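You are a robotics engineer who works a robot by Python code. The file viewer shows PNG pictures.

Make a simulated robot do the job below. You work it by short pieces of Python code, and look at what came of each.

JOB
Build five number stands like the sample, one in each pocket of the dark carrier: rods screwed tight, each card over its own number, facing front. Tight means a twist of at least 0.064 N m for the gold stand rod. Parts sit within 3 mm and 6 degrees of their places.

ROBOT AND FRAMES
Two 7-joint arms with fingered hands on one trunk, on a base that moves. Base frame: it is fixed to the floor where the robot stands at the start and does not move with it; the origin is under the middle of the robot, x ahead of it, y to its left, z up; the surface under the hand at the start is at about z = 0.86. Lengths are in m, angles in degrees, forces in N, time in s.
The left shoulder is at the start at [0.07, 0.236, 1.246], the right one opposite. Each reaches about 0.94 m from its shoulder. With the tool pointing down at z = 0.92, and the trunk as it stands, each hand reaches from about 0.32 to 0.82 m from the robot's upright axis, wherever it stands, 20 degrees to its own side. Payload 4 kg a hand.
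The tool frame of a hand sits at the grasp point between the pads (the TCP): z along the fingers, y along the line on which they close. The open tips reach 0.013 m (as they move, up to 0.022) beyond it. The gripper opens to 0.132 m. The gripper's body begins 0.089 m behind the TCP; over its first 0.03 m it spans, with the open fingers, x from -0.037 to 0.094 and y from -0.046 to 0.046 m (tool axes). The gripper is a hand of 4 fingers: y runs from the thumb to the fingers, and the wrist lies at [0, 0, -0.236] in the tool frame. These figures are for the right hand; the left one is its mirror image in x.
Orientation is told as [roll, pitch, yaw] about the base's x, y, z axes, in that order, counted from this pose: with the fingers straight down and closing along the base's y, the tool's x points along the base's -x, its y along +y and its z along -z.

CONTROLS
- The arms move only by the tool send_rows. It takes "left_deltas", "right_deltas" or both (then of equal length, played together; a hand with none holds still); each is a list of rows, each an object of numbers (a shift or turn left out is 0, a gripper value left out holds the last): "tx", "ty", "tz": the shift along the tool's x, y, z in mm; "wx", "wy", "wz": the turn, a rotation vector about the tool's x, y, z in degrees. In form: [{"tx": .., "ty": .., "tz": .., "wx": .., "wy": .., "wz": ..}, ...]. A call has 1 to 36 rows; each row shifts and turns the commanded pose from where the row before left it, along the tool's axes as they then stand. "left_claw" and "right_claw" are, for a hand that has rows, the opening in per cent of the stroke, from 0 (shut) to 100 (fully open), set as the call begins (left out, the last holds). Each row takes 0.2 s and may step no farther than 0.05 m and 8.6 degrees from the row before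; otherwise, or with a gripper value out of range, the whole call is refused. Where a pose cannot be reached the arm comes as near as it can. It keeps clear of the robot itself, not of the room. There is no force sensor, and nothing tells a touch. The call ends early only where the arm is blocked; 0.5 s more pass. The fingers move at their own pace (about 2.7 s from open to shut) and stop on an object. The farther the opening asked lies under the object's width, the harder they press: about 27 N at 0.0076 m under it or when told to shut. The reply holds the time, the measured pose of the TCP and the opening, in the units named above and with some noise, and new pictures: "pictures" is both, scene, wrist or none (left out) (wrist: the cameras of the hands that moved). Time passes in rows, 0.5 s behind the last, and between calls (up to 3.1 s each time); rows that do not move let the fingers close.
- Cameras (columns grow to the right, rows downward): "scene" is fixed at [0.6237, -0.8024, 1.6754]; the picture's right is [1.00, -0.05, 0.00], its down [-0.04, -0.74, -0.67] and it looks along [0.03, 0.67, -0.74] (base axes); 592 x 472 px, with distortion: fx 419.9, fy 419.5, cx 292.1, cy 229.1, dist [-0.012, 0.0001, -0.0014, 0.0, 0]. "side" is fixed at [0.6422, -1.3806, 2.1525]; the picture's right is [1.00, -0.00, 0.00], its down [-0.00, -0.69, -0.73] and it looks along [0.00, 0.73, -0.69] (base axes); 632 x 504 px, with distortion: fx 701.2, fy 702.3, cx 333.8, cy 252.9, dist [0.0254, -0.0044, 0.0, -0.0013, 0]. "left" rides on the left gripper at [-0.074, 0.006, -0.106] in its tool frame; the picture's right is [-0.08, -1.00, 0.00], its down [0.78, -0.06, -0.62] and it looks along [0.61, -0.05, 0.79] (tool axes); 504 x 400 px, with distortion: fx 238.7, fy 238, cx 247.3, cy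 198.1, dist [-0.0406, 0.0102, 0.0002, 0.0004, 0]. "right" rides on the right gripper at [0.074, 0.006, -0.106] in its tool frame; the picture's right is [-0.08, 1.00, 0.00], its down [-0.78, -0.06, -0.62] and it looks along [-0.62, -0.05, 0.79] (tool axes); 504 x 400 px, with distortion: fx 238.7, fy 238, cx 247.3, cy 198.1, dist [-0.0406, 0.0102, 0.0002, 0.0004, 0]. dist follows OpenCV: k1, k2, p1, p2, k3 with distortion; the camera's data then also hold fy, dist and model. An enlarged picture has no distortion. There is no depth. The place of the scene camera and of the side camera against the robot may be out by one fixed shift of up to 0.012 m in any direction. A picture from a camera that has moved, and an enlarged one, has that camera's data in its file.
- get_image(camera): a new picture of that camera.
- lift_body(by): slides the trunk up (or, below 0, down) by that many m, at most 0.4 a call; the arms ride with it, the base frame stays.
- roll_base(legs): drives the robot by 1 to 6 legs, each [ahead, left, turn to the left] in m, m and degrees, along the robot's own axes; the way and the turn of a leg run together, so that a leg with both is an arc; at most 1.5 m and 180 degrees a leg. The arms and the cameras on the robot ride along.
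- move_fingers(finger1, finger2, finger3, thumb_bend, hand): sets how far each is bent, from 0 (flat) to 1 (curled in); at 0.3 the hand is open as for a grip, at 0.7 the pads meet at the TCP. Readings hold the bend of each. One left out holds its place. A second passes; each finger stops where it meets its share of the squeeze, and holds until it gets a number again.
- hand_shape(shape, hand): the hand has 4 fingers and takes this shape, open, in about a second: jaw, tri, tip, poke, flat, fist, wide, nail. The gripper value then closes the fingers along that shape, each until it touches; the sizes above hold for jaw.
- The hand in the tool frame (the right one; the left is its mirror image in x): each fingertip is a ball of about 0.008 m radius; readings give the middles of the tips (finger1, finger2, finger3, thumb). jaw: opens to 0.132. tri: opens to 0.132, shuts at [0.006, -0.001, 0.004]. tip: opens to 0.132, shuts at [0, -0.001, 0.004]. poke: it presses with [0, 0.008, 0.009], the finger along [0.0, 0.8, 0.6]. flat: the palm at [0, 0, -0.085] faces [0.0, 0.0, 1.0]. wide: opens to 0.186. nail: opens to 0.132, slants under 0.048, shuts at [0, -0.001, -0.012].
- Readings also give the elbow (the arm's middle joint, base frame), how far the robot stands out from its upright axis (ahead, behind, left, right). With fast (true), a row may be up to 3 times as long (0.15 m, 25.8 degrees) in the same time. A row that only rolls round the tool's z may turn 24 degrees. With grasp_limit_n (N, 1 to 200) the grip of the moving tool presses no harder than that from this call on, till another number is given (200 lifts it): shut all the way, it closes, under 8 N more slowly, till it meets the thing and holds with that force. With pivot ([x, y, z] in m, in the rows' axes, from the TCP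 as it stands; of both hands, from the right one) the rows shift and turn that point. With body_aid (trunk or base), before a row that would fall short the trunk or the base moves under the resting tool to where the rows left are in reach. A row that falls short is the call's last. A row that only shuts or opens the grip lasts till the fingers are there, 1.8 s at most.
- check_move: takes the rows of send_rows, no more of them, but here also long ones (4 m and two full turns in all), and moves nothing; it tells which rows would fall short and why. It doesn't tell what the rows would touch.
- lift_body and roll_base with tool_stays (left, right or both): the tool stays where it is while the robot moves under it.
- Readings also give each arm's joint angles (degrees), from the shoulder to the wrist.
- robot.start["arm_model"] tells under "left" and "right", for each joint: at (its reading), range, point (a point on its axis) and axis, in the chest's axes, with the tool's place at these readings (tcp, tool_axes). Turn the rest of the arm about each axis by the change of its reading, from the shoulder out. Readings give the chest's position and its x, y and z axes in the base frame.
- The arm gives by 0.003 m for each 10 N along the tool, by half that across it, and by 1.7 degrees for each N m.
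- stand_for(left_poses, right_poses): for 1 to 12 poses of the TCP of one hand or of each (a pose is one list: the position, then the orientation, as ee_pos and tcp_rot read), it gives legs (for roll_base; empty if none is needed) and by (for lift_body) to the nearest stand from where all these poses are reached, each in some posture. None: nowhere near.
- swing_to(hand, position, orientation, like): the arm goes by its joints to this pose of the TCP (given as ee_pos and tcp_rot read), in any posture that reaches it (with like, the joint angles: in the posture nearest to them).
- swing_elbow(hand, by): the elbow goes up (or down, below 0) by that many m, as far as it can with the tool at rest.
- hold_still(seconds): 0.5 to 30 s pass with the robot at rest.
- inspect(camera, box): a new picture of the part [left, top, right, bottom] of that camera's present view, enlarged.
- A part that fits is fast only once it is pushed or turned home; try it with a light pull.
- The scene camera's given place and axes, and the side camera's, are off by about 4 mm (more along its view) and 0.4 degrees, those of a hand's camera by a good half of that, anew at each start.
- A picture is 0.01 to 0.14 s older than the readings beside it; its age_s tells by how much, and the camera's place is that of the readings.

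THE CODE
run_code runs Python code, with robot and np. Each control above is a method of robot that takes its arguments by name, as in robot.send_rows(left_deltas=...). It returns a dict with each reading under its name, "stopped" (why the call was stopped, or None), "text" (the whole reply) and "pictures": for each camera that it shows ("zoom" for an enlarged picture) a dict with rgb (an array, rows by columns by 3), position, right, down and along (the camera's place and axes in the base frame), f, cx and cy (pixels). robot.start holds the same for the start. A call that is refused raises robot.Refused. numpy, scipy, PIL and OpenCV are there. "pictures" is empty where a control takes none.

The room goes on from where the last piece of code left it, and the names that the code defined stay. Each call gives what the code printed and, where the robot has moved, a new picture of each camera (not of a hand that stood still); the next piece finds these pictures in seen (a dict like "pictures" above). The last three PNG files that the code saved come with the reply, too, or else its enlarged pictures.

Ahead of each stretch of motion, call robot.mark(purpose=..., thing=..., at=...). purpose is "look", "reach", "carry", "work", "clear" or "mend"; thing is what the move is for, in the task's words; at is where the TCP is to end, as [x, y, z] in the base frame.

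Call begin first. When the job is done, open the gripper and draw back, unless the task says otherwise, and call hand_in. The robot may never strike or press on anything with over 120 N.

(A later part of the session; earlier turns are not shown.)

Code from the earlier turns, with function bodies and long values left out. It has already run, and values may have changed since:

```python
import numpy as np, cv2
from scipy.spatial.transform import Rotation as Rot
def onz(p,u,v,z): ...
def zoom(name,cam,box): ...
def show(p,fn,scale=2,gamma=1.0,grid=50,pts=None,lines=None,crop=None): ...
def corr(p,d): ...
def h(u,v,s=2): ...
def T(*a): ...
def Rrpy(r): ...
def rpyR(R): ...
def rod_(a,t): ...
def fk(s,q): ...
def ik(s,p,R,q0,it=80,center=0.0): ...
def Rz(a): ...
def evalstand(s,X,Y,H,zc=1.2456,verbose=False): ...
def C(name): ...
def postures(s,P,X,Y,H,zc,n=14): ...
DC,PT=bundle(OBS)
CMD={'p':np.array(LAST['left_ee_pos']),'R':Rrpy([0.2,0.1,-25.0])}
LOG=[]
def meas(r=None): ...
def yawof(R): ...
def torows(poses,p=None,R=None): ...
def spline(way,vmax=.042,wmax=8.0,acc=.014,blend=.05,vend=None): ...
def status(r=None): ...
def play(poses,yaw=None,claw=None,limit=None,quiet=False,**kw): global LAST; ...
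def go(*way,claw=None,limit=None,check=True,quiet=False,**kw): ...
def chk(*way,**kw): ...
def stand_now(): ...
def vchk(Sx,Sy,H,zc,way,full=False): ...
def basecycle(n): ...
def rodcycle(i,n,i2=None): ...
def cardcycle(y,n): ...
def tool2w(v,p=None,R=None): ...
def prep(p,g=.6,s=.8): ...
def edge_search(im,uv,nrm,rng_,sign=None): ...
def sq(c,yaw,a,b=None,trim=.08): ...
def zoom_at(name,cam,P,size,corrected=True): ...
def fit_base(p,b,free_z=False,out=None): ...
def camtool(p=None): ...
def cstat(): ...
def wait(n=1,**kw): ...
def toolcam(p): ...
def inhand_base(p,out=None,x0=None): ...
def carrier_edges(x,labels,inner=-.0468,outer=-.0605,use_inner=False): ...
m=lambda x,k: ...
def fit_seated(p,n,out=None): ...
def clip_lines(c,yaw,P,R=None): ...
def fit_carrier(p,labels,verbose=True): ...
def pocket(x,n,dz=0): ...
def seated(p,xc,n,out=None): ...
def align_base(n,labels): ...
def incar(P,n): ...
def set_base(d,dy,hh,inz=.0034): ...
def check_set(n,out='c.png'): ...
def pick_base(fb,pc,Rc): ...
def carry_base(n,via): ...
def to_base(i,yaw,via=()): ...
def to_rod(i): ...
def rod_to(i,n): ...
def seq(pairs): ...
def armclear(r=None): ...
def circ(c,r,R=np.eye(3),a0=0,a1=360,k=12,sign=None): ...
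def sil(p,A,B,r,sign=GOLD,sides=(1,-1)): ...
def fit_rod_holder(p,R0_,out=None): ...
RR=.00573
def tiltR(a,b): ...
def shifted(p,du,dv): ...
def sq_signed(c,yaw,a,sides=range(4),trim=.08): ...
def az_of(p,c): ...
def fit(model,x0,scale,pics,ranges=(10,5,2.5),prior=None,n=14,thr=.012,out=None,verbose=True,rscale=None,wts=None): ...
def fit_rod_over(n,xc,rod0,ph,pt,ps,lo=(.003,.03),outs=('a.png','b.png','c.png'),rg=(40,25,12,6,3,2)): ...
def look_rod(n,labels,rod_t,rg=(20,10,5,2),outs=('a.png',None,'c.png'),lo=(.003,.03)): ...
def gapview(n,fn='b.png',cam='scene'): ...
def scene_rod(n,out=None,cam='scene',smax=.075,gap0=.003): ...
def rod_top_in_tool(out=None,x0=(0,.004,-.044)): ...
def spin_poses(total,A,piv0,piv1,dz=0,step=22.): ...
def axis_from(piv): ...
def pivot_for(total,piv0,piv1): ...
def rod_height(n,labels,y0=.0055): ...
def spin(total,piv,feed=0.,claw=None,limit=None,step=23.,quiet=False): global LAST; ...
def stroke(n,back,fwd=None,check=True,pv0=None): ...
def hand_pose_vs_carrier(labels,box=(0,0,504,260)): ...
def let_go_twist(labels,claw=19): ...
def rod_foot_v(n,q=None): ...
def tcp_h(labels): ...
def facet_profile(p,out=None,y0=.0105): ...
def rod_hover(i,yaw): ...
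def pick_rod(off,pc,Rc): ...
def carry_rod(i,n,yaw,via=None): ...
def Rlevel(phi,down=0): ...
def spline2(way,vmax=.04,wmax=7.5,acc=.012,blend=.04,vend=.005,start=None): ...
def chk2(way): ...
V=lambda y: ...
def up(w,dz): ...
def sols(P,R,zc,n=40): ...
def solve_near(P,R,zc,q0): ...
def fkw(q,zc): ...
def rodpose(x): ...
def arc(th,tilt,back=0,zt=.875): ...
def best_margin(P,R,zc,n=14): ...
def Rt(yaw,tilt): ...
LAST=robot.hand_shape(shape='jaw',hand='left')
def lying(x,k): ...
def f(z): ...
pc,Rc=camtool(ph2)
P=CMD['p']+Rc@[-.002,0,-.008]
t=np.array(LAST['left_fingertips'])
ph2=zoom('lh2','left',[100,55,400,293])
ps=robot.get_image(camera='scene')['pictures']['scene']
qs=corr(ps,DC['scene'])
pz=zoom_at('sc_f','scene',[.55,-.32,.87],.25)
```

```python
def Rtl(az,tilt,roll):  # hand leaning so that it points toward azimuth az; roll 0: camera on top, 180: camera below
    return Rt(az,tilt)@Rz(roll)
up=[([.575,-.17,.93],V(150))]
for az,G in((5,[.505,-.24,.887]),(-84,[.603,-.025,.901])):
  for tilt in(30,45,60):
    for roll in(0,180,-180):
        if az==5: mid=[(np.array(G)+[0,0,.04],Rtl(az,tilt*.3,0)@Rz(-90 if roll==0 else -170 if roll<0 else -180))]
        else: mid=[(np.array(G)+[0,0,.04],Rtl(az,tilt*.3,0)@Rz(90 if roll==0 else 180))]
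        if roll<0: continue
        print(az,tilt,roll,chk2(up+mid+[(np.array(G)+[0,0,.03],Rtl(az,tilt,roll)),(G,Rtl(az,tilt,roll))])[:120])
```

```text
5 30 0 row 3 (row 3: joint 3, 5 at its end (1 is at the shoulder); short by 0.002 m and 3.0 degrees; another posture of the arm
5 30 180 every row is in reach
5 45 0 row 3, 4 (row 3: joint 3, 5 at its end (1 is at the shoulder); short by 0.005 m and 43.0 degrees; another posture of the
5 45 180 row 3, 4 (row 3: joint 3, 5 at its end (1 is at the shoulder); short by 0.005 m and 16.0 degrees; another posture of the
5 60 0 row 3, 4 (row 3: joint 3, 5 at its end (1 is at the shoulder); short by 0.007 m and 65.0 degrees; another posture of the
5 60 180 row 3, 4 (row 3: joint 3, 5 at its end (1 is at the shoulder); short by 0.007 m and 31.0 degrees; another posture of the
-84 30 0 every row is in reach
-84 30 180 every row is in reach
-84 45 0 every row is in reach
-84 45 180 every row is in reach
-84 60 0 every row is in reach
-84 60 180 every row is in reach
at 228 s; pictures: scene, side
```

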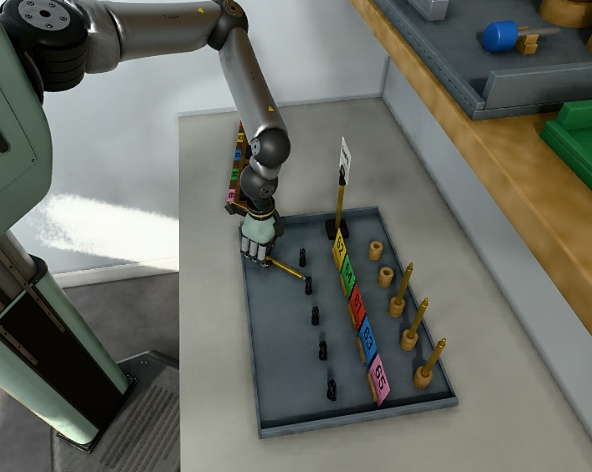

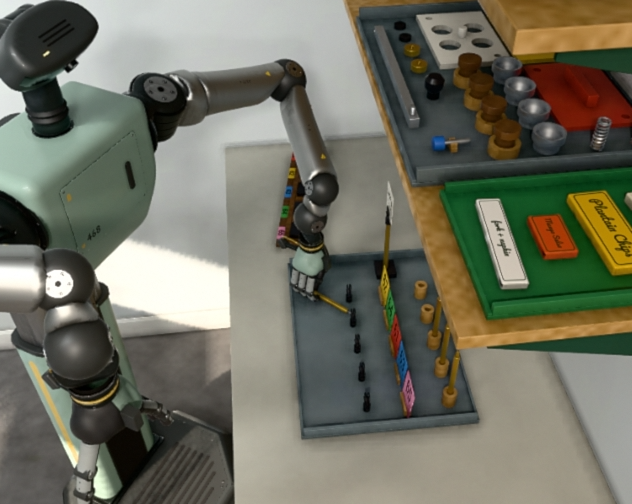

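```python
robot.mark(purpose='mend',thing='gold stand rod',at=[.60,-.122,.885])
P0=CMD['p'].copy(); P0[2]=.8825
play([(CMD['p']+[0,0,.002],CMD['R']),(P0,CMD['R'])],limit=6); cstat(); t=np.array(LAST['left_fingertips']); print(t,'d',np.linalg.norm(t[1]-t[3]))
ph2=zoom('lh2','left',[100,55,400,293]); q=toolcam(ph2); show(ph2,'a.png',scale=1.5,gamma=.6,grid=50)
```

```text
t 229.1 pos [ 0.5793 -0.1627  0.8845] rot [0.1, -0.1, 144.1] err mm [0.2 1.1 2. ] deg [-0.02  0.14  0.2 ] gap 0.0114 
  q [62.3, 70.6, -98.0, 115.4, -61.7, -22.3, 28.8] elbow [0.5183, 0.0821, 1.3294] chest z 1.4006 stopped None
  cam-derived tcp [ 0.5799 -0.1645  0.8847] err mm [ 0.8 -0.7  2.2] deg [-0.05  0.11  0.17]
[[-0.0225  0.0109  0.0052]
 [-0.0001  0.0116  0.0043]
 [ 0.0228  0.0117  0.0034]
 [-0.0003 -0.0122  0.0022]] d 0.023893304501470702
at 229 s; pictures: scene, left, side, a.png
```

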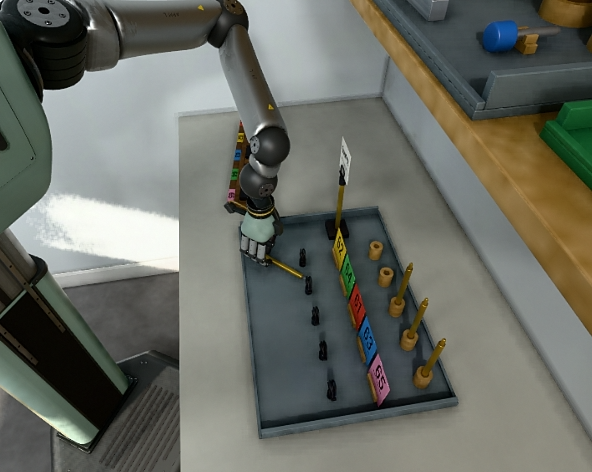

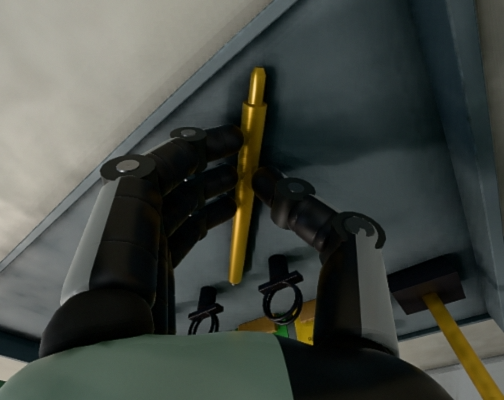

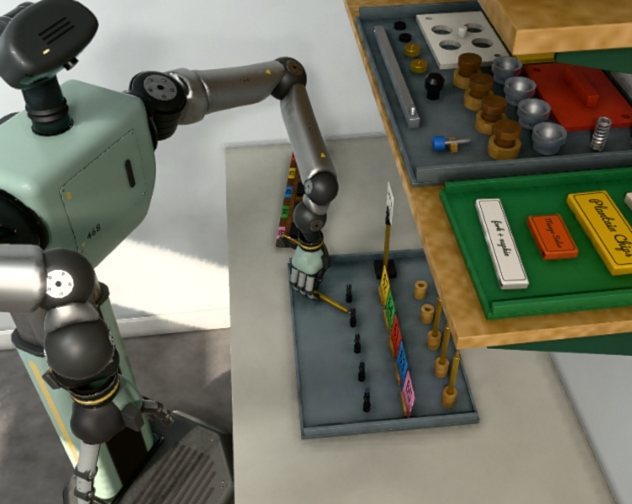

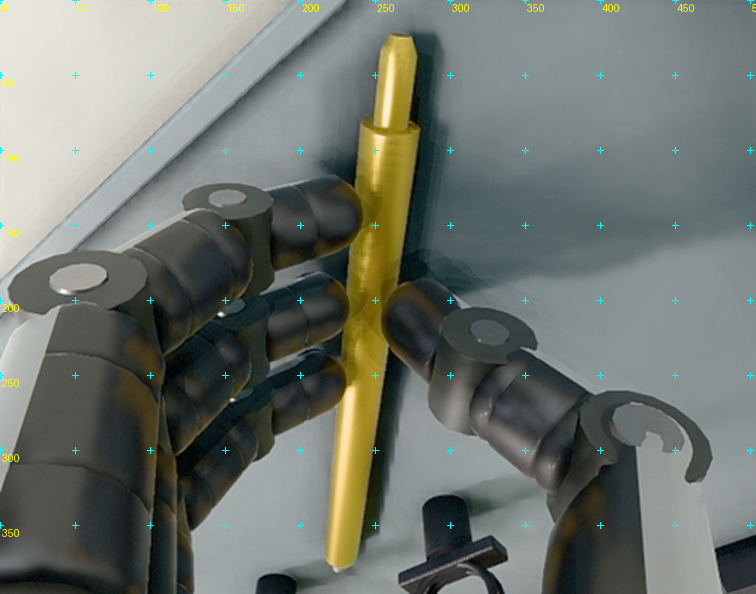

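```python
go(([.603,-.123,.8825],95.8),vmax=.02,wmax=7,acc=.006,vend=.003); cstat(); t=np.array(LAST['left_fingertips']); print(t,'d',np.linalg.norm(t[1]-t[3]))
ph2=zoom('lh2','left',[100,55,400,293]); q=toolcam(ph2); show(ph2,'a.png',scale=1.5,gamma=.6,grid=50)
pz=zoom_at('sc_r','scene',[.6,-.13,.87],.28); show(pz,'c.png',scale=1.7,gamma=.7,grid=50)
```

```text
t 231.6 pos [ 0.6041 -0.1232  0.8847] rot [0.0, -0.1, 96.0] err mm [ 1.1 -0.2  2.2] deg [0.1  0.01 0.2 ] gap 0.0064 
  q [63.3, 74.9, -98.8, 111.3, -59.2, -18.4, -27.1] elbow [0.5036, 0.0984, 1.3449] chest z 1.401 stopped None
  cam-derived tcp [ 0.6049 -0.1244  0.8863] err mm [ 1.9 -1.4  3.8] deg [0.09 0.06 0.28]
[[-0.0227  0.0113  0.0061]
 [ 0.      0.0102  0.0052]
 [ 0.0239  0.0078  0.0045]
 [-0.0001 -0.0116  0.0031]] d 0.02190114152276086
at 232 s; pictures: scene, left, side, a.png, c.png
```

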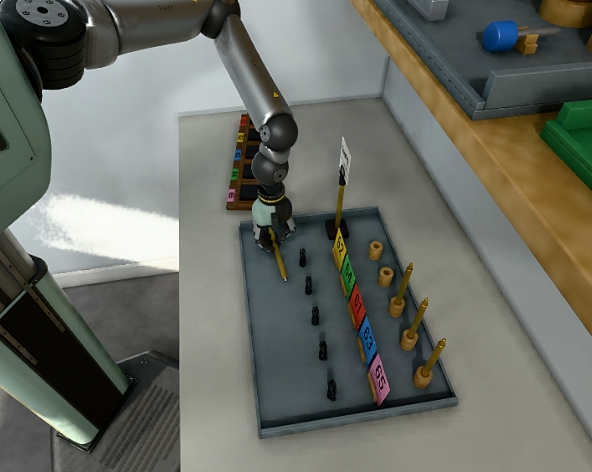

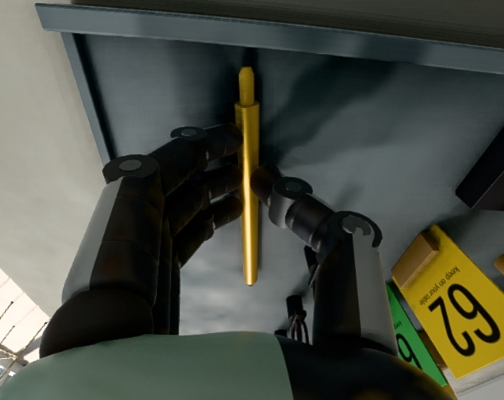

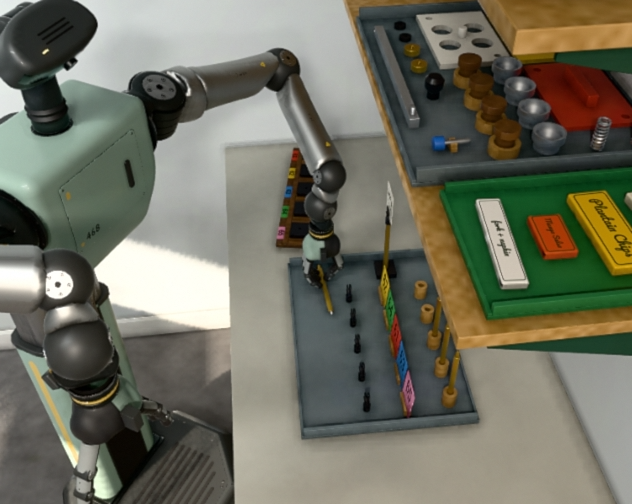

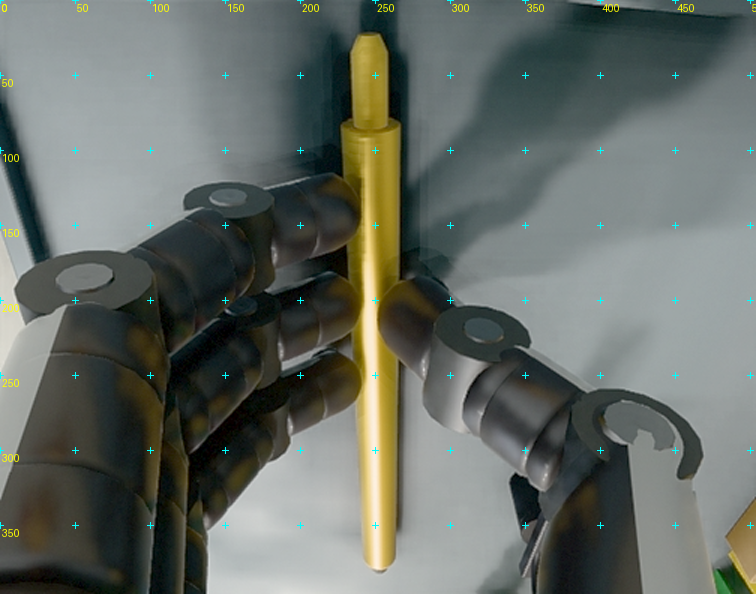

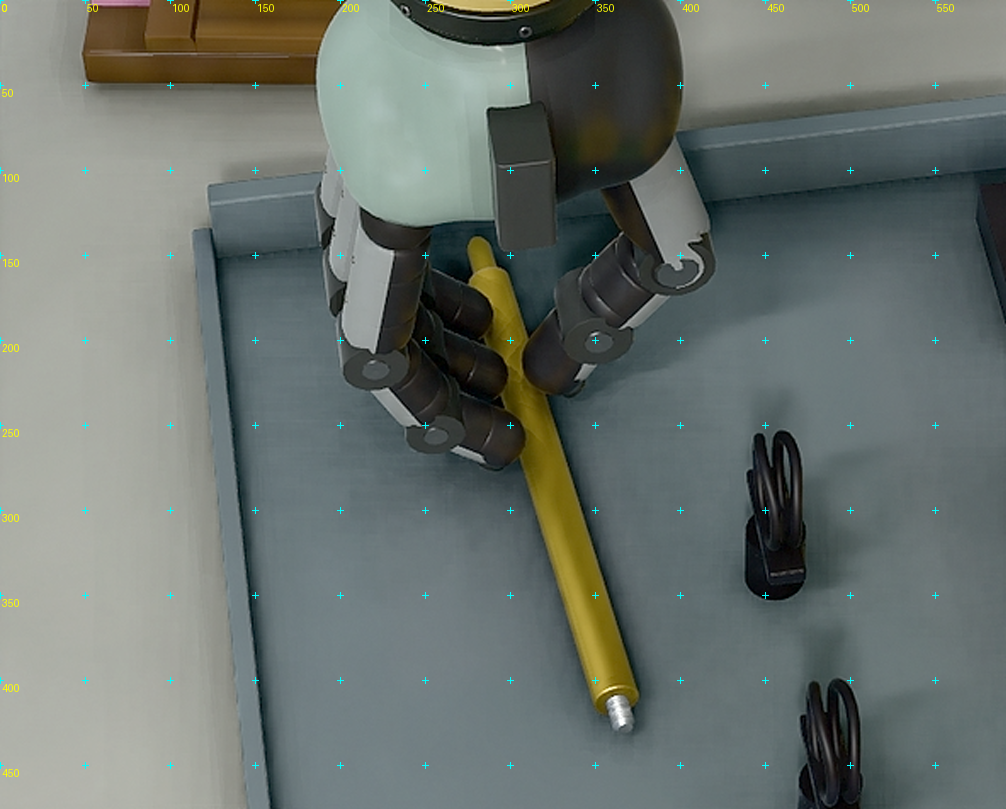

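```python
qs=C('sc_r'); A=onz(qs,287,165,.8712); B=onz(qs,362.5,412,.8712); az=np.degrees(np.arctan2(*(B-A)[[1,0]])); print(A,B,np.linalg.norm(A-B),az)
w1=onz(qs,124,118,.889); w2=onz(qs,590,66,.889); print(w1,w2,np.degrees(np.arctan2(*(w2-w1)[[1,0]])))
d=-84.2-az
go((CMD['p'],CMD['yaw']+d-.5),wmax=4,vmax=.02,acc=.02,vend=.01)
pz=zoom_at('sc_r','scene',[.6,-.13,.87],.28); show(pz,'c.png',scale=1.7,gamma=.7,grid=50)
```

```text
[ 0.597  -0.0837  0.8712] [ 0.6276 -0.2309  0.8712] 0.15041863569982328 -78.23005528966118
[ 0.5193 -0.0649  0.889 ] [ 0.7477 -0.0424  0.889 ] 5.623763608705113
t 232.7 pos [ 0.6047 -0.1225  0.8866] rot [0.2, 0.2, 89.6] err mm [1.7 0.5 4.1] deg [-0.2   0.2   0.27] gap 0.0064 
  q [63.4, 75.2, -98.9, 111.3, -59.1, -18.0, -33.9] elbow [0.501, 0.1023, 1.3458] chest z 1.401 stopped None
at 233 s; pictures: scene, left, side, c.png
```

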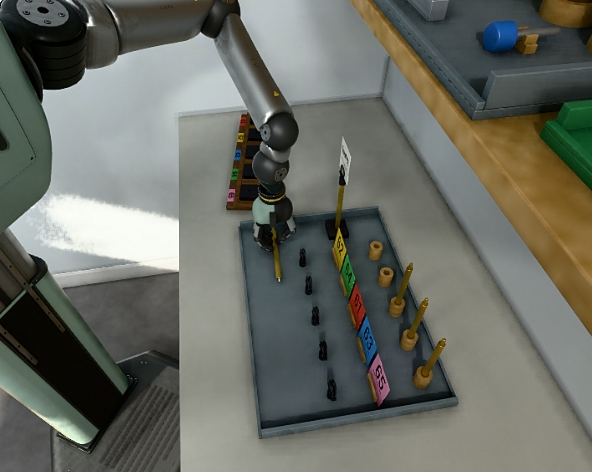

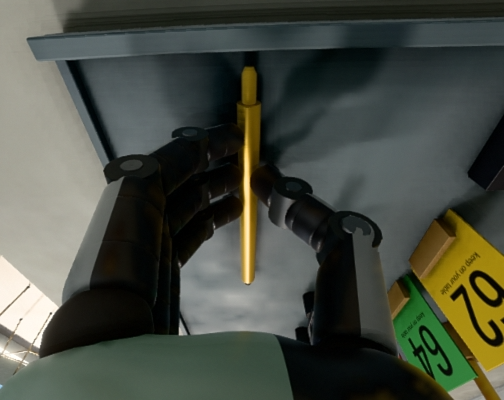

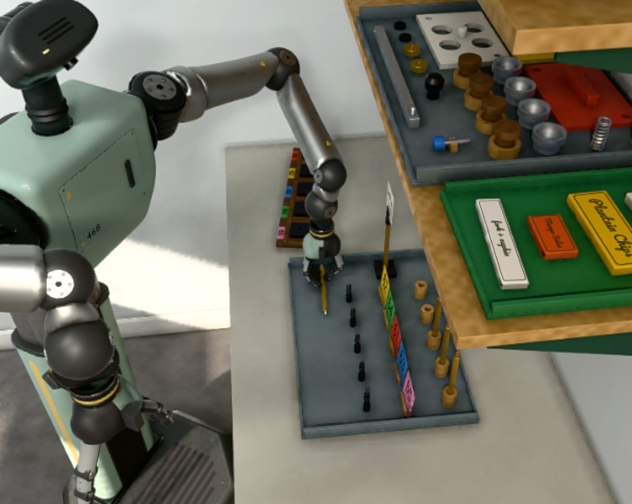

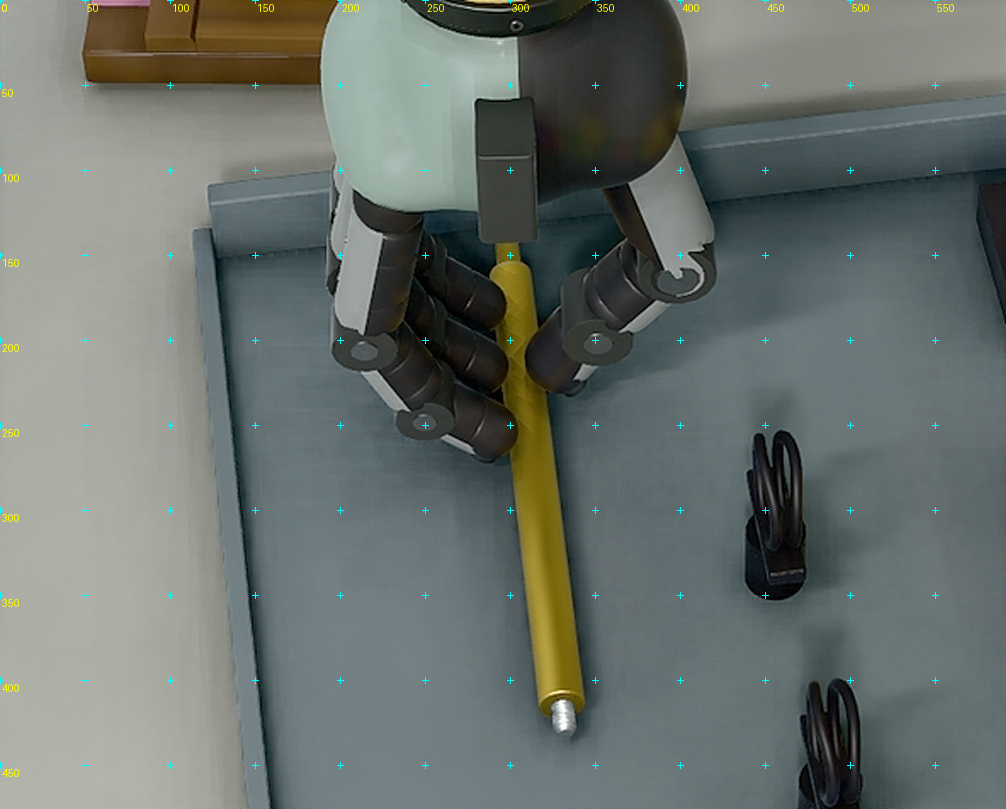

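```python
robot.mark(purpose='mend',thing='gold stand rod',at=[.605,-.118,.863])
play([(CMD['p'],CMD['R']),(CMD['p']+[0,0,.008],CMD['R']),(CMD['p']+[0,0,.022],CMD['R'])],claw=24,limit=27,quiet=True)
spin(-(275.8-CMD['yaw']),[0,0],feed=-.006)
LAST=robot.hand_shape(shape='nail',hand='left'); status()
pz=zoom_at('sc_r','scene',[.6,-.13,.87],.28); show(pz,'c.png',scale=1.7,gamma=.7,grid=50)
ph2=zoom('lh2','left',[100,0,400,238]); show(ph2,'a.png',scale=2,gamma=.6,grid=50)
```

```text
spin -186.46994471033884 rows 10 dt 2.3 J7 154.5 tips [0.0241, 0.0238, -0.0251]
t 237.9 pos [ 0.6052 -0.1219  0.9139] rot [-0.2, 0.0, -84.0] err mm [2.2 1.1 3.4] deg [-0.02  0.2   0.2 ] gap 0.1318 
  q [59.2, 77.3, -89.2, 114.5, -65.4, -17.7, 154.3] elbow [0.4931, 0.1098, 1.3448] chest z 1.4013 stopped None
at 238 s; pictures: scene, left, side, c.png, a.png
```

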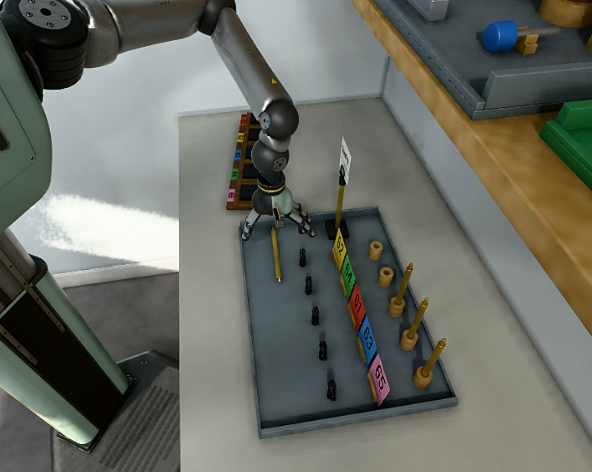

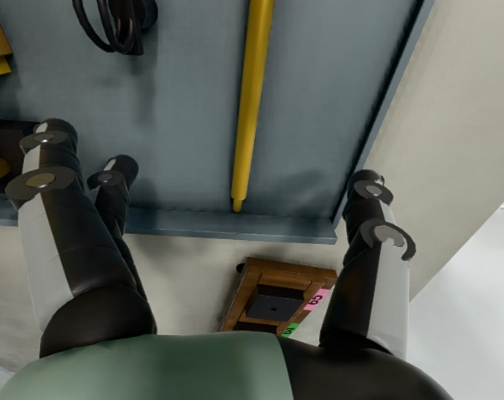

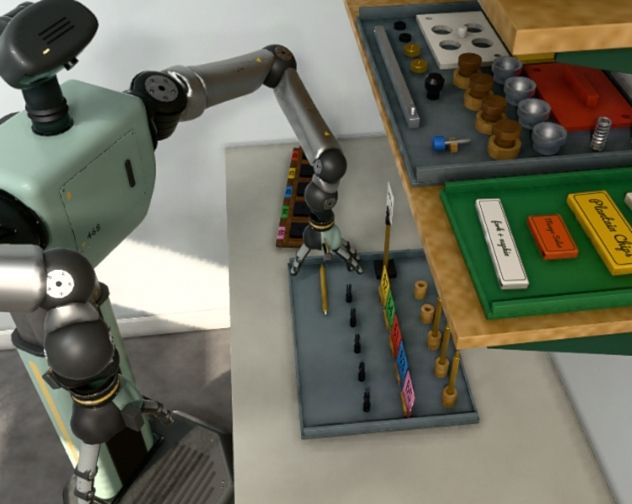

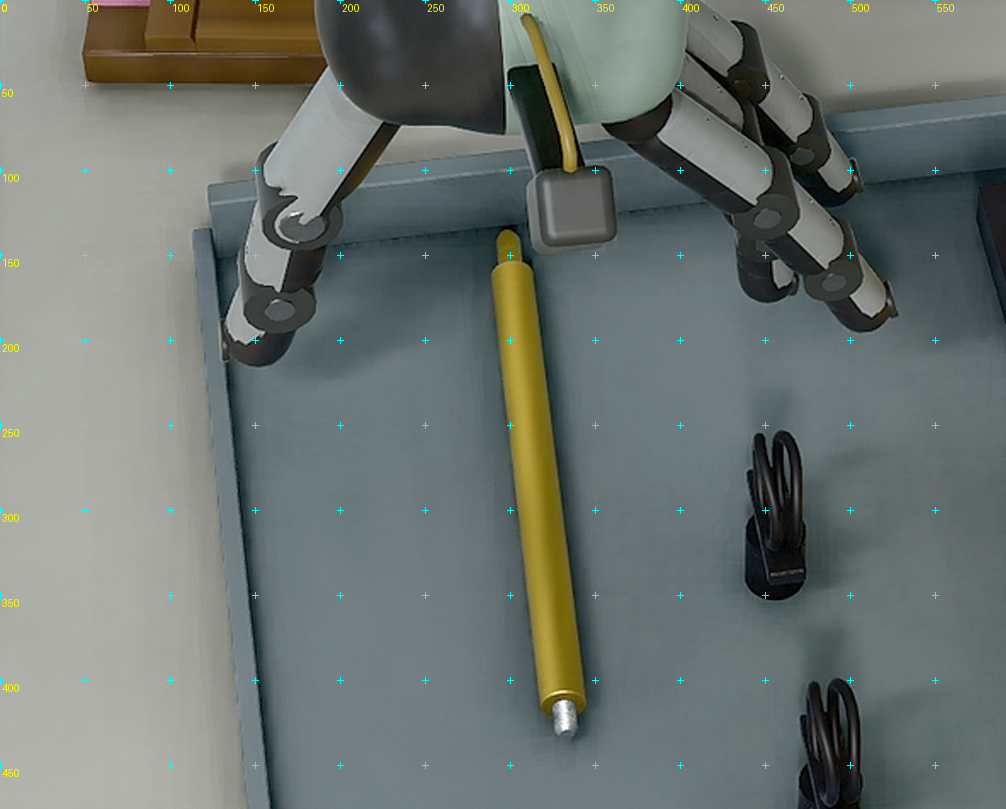

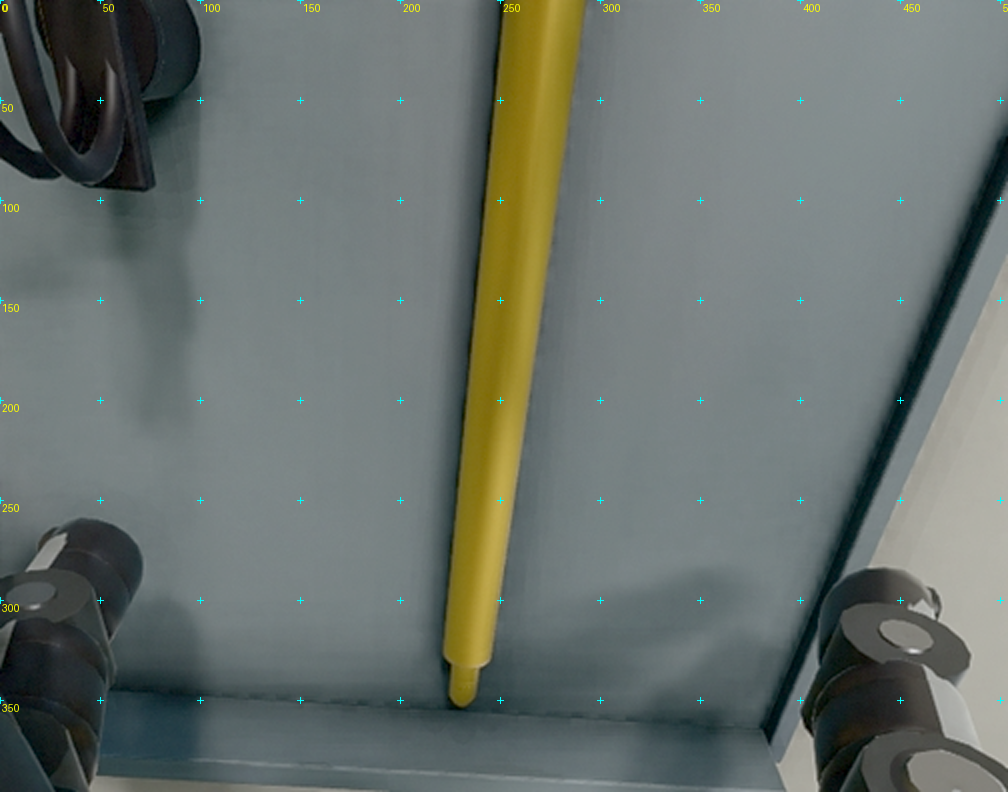

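```python
qs=C('sc_r'); A=onz(qs,301,162,.8712); B=onz(qs,331,414,.8712); az=np.degrees(np.arctan2(*(B-A)[[1,0]])); print(A,B,np.linalg.norm(A-B),az)
A2=onz(ph2,233.5,330,.8712); M2=onz(ph2,271,5,.8712); az2=np.degrees(np.arctan2(*(M2-A2)[[1,0]])); print('hand cam',A2,M2,az2,'wall foot',onz(ph2,232,356,.8655),onz(ph2,378,364,.8655))
uP=-(Rz((az+az2)/2)@[1,0,0]); Gn=A2-uP*.033; pc,Rc=camtool(ph2); b_=pc-CMD['p']; print(Gn,b_)
yN=360+(az+az2)/2; T0=np.r_[Gn[:2]-b_[:2],.8565]+V(yN)@[0,.0008,0]
print(T0,yN)
# the fingers need about 2 s to come in from wide open: descend slowly meanwhile
wait(1,claw=18,limit=27,quiet=True); print(LAST['left_fingertips'])
go((T0+[0,0,.02],yN),(T0,yN),vmax=.014,acc=.008,vend=.004,blend=.01); cstat(); print(LAST['left_fingertips'])
pz=zoom_at('sc_r','scene',[.6,-.12,.87],.17); show(pz,'c.png',scale=1.7,gamma=.7,grid=50)
```

```text
[ 0.6038 -0.0821  0.8712] [ 0.6137 -0.2313  0.8712] 0.14948885917214988 -86.17687515627878
hand cam [ 0.6027 -0.0799  0.8712] [ 0.6113 -0.2029  0.8712] -86.01166792127864 wall foot [ 0.6001 -0.0576  0.8655] [ 0.5197 -0.0659  0.8655]
[ 0.605  -0.1128  0.8712] [ 0.0008 -0.0003  0.0039]
[ 0.6049 -0.1125  0.8565] 273.9057284612213
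[[-0.0228, 0.098, -0.0091], [0.0001, 0.0182, -0.0131], [0.0231, 0.0998, -0.0106], [0.0011, -0.0221, -0.0133]]
t 242.5 pos [ 0.6055 -0.1135  0.8633] rot [0.3, 0.0, -85.7] err mm [ 0.6 -1.   6.8] deg [ 0.02 -0.3   0.39] gap 0.025 
  q [57.9, 74.8, -95.9, 108.3, -56.1, -18.9, 147.4] elbow [0.4987, 0.1015, 1.3322] chest z 1.3992 stopped None
  cam-derived tcp [ 0.6062 -0.1148  0.863 ] err mm [ 1.2 -2.3  6.5] deg [-0.11 -0.37  0.24]
[[-0.0227, 0.0996, -0.0091], [0.0002, 0.0206, -0.0122], [0.0224, 0.1021, -0.0126], [0.0, -0.0214, -0.0142]]
at 244 s; pictures: scene, left, side, c.png
```

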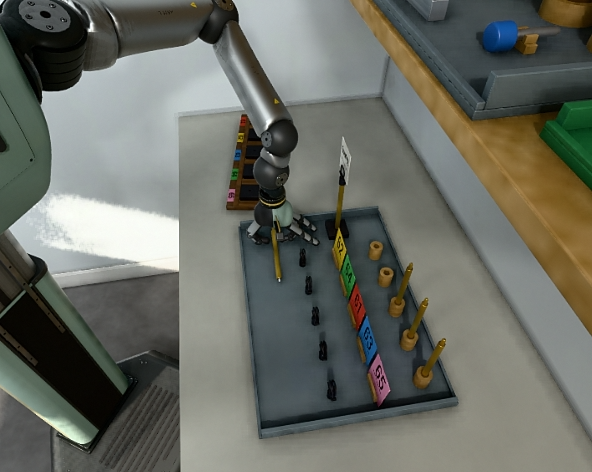

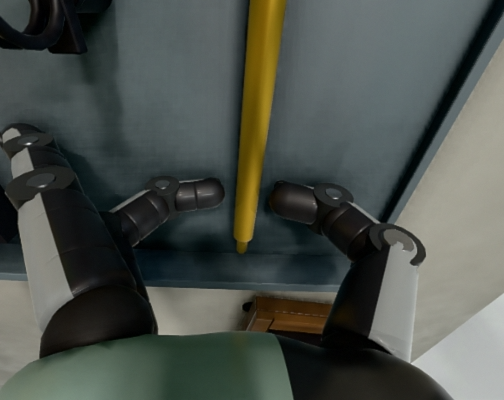

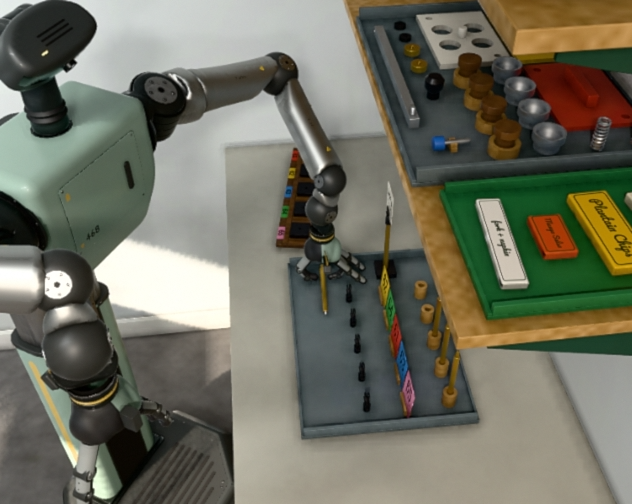

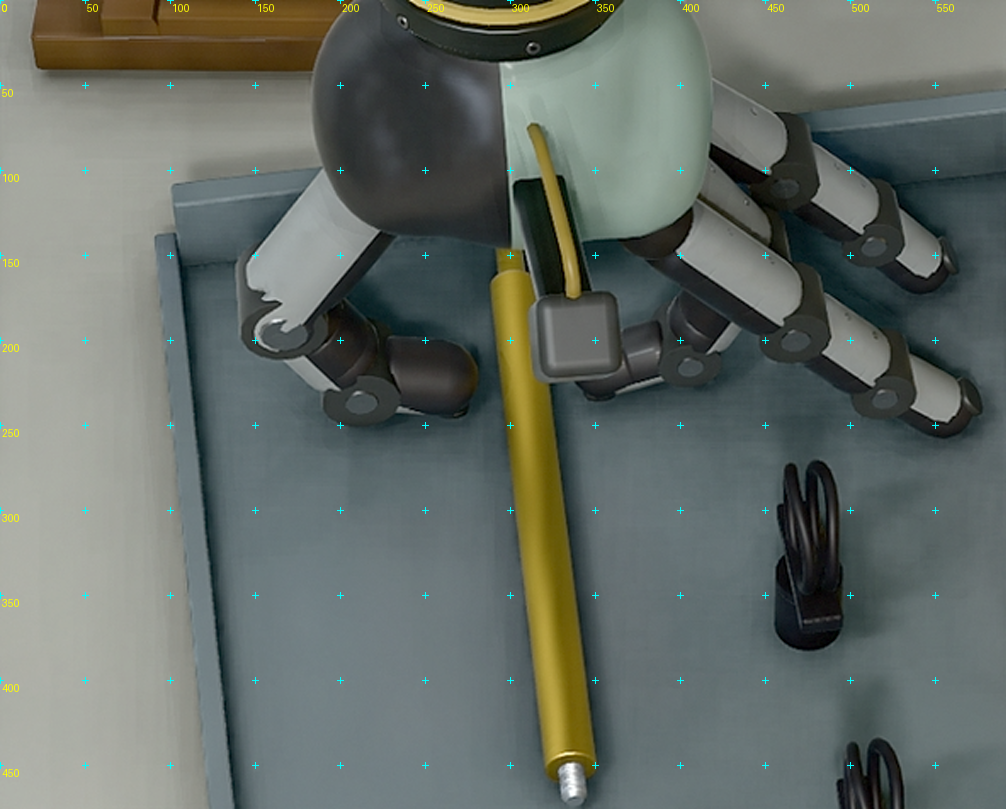

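```python
pc,Rc=camtool(); zv=np.array([0,0,1.]); ax_up=np.cross(uP,zv)   # positive turn lifts the peg end
R00=CMD['R'].copy(); bias=np.r_[(pc-CMD['p'])[:2]*.7,.0036]
pin0=np.r_[pc[:2],.8713]; s_p=.150-(A2-pin0)@uP; rim0=pin0-uP*s_p; rim0[2]=.8655; off0=R00.T@np.array([0,0,.8628-.8713])
wall=np.array([.6001,-.0576,.8655]); drag=(wall-rim0)@uP-.0895; print('pinch from lower end',s_p,'drag',drag)
def prop(th,d,side):
    Ru=Rot.from_rotvec(np.radians(th)*ax_up).as_matrix(); a=Ru@uP; pin=rim0+uP*d+a*s_p+Ru@zv*RR
    R=Rot.from_rotvec(-np.radians(side)*a).as_matrix()@Ru@R00
    return pin+R@off0-bias,R
tt=prop(15,drag,11); print('idle tips',[(tt[0]+bias+tt[1]@[x_,.09,-.003]).round(4) for x_ in(-.023,.023)],'tcp',tt[0])
seq=[prop(1.5,0,0),prop(5,0,1),prop(9,0,3),prop(13,.002,6),prop(16.5,.008,9),prop(18.5,.02,11),prop(19,.036,11),prop(19,.054,11),prop(19,drag-.016,11),prop(18.5,drag-.005,11),prop(17,drag,11),prop(15,drag,11),prop(13.7,drag,11)]
print(chk2(seq))
```

```text
pinch from lower end 0.11526603707481804 drag 0.0829312398712212
idle tips [array([ 0.6926, -0.0562,  0.9063]), array([ 0.6896, -0.0119,  0.9182])] tcp [ 0.6017 -0.0335  0.8892]
every row is in reach
at 248 s; pictures: scene, side
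```

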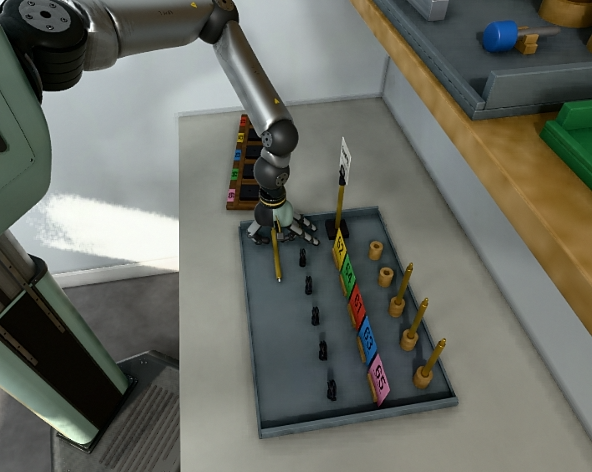

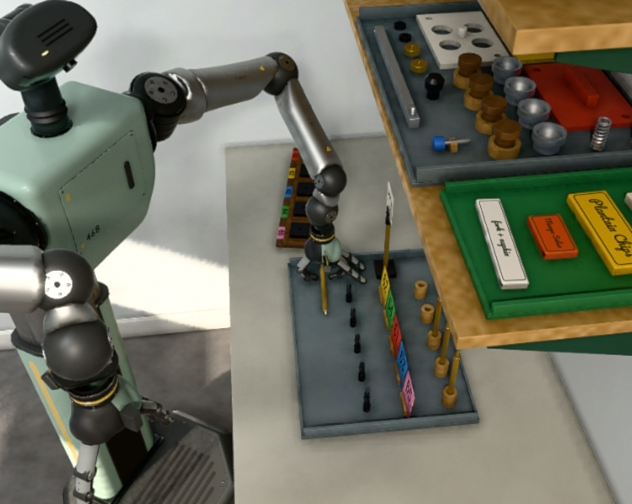

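```python
seq=[prop(1.5,0,0),prop(5,0,1),prop(9,0,3),prop(13,.002,5),prop(16.5,.008,7),prop(18.5,.02,9),prop(19.3,.036,9),prop(19.3,.054,9),prop(19.3,drag-.015,9),prop(19,drag-.004,9),prop(17,drag,9),prop(15,drag,9),prop(13.7,drag,9)]
robot.mark(purpose='mend',thing='gold stand rod',at=[.602,-.033,.89])
wait(7,claw=0,limit=5,quiet=True); t=np.array(LAST['left_fingertips']); d=np.linalg.norm(t[1]-t[3]); print(t,d)
if d>.0285:
    wait(4,quiet=True); t=np.array(LAST['left_fingertips']); d=np.linalg.norm(t[1]-t[3]); print(t,d)
assert d<.0285
play(seq); t=np.array(LAST['left_fingertips']); print(t,np.linalg.norm(t[1]-t[3])); cstat()
pz=zoom_at('sc_r','scene',[.6,-.08,.88],.2); show(pz,'c.png',scale=1.7,gamma=.7,grid=50)
ph2=zoom('lh2','left',[100,60,400,298]); show(ph2,'a.png',scale=2,gamma=.6,grid=50)
```

```text
[[-0.0227  0.0996 -0.0091]
 [-0.0001  0.0103 -0.012 ]
 [ 0.0225  0.1006 -0.0098]
 [-0.0006 -0.0161 -0.0136]] 0.02645316616210619
t 252.9 pos [ 0.6028 -0.0313  0.8901] rot [9.5, 13.8, -86.0] err mm [1.4 1.6 3.5] deg [ 0.13 -0.48 -0.02] gap 0.0089 
  q [67.1, 79.7, -107.1, 116.0, -63.0, -35.0, 152.3] elbow [0.4855, 0.118, 1.3513] chest z 1.3974 stopped None
[[-0.023   0.0841  0.    ]
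 [-0.0001  0.0103 -0.012 ]
 [ 0.0231  0.0829  0.0013]
 [-0.0006 -0.0151 -0.0129]] 0.025420857577981116
  cam-derived tcp [ 0.6032 -0.0338  0.8908] err mm [ 1.8 -0.9  4.1] deg [ 0.01 -0.57  0.08]
at 255 s; pictures: scene, left, side, c.png, a.png
```

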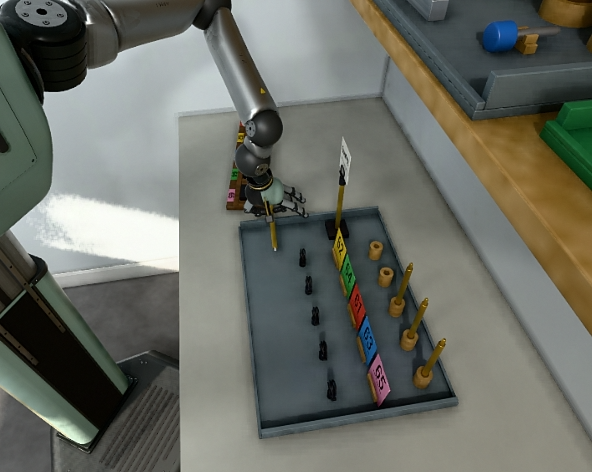

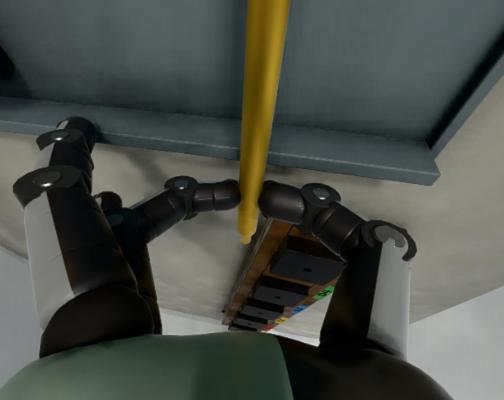

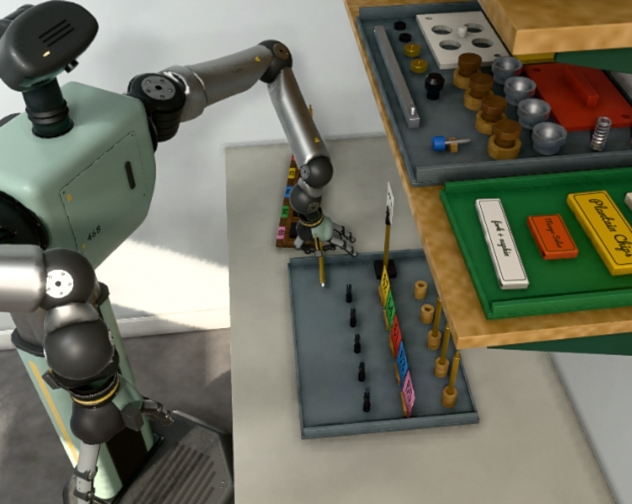

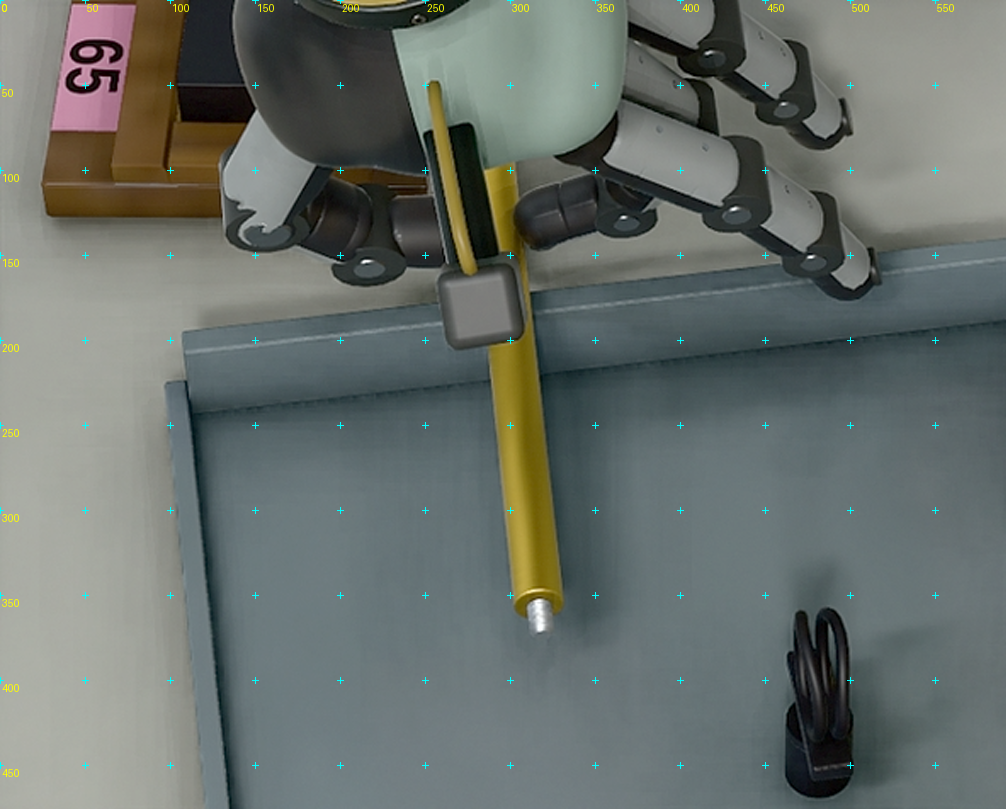

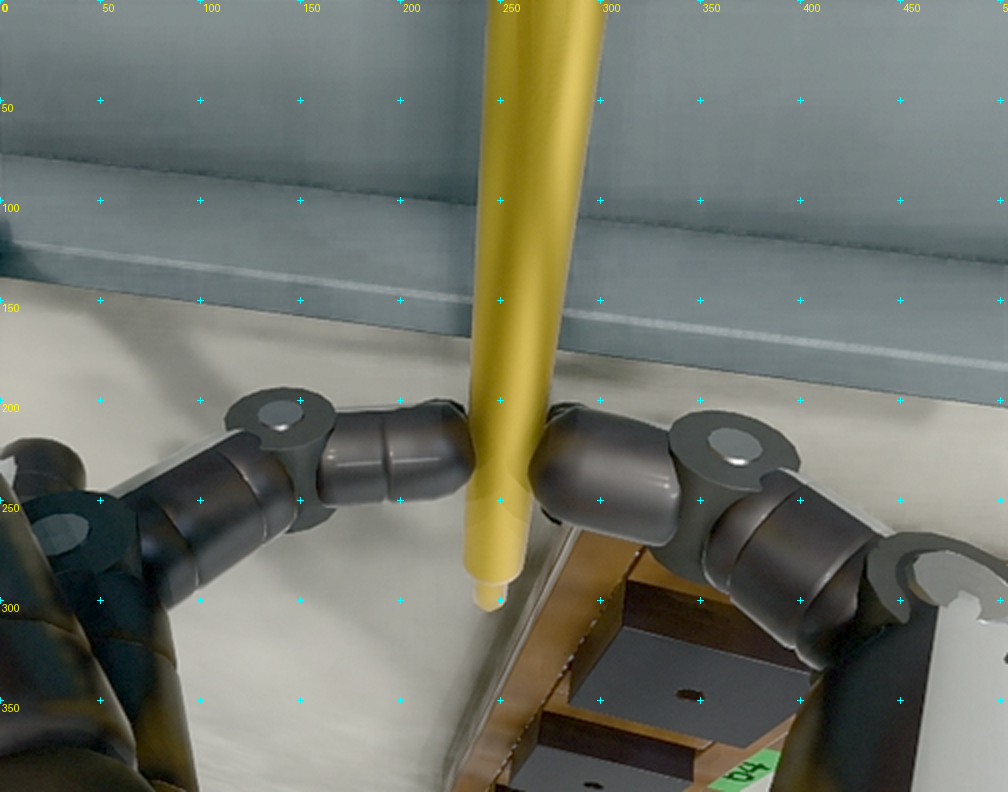

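```python
wait(2,claw=13,limit=27,quiet=True); print(LAST['left_fingertips'])
pz=zoom_at('sc_r','scene',[.6,-.08,.88],.2); show(pz,'b.png',scale=1.5,gamma=.7,grid=50)
yG=274.8
play(spline2([(CMD['p']+[0,0,.022],CMD['R']),([.601,-.03,.937],Rt(yG,8))],vmax=.02,acc=.008,blend=.02),yaw=yG)
LAST=robot.hand_shape(shape='jaw',hand='left')
pz=zoom_at('sc_r','scene',[.6,-.07,.88],.2); show(pz,'c.png',scale=1.7,gamma=.7,grid=50)
pz=zoom_at('side_r','side',[.6,-.07,.88],.2)
ph2=zoom('lh2','left',[100,0,400,238]); show(ph2,'a.png',scale=2,gamma=.6,grid=50)
```

```text
[[-0.0234, 0.0848, -0.0001], [0.0001, 0.0136, -0.0124], [0.0231, 0.0829, 0.0013], [0.0001, -0.0189, -0.0124]]
t 262.5 pos [ 0.6029 -0.0293  0.9381] rot [0.1, -7.9, -84.9] err mm [1.9 0.7 1.1] deg [ 0.11 -0.09  0.31] gap 0.0171 
  q [69.0, 95.7, -101.8, 113.1, -53.2, -4.7, 133.8] elbow [0.4125, 0.1684, 1.4015] chest z 1.4042 stopped None
at 263 s; pictures: scene, left, side, b.png, c.png, a.png
```

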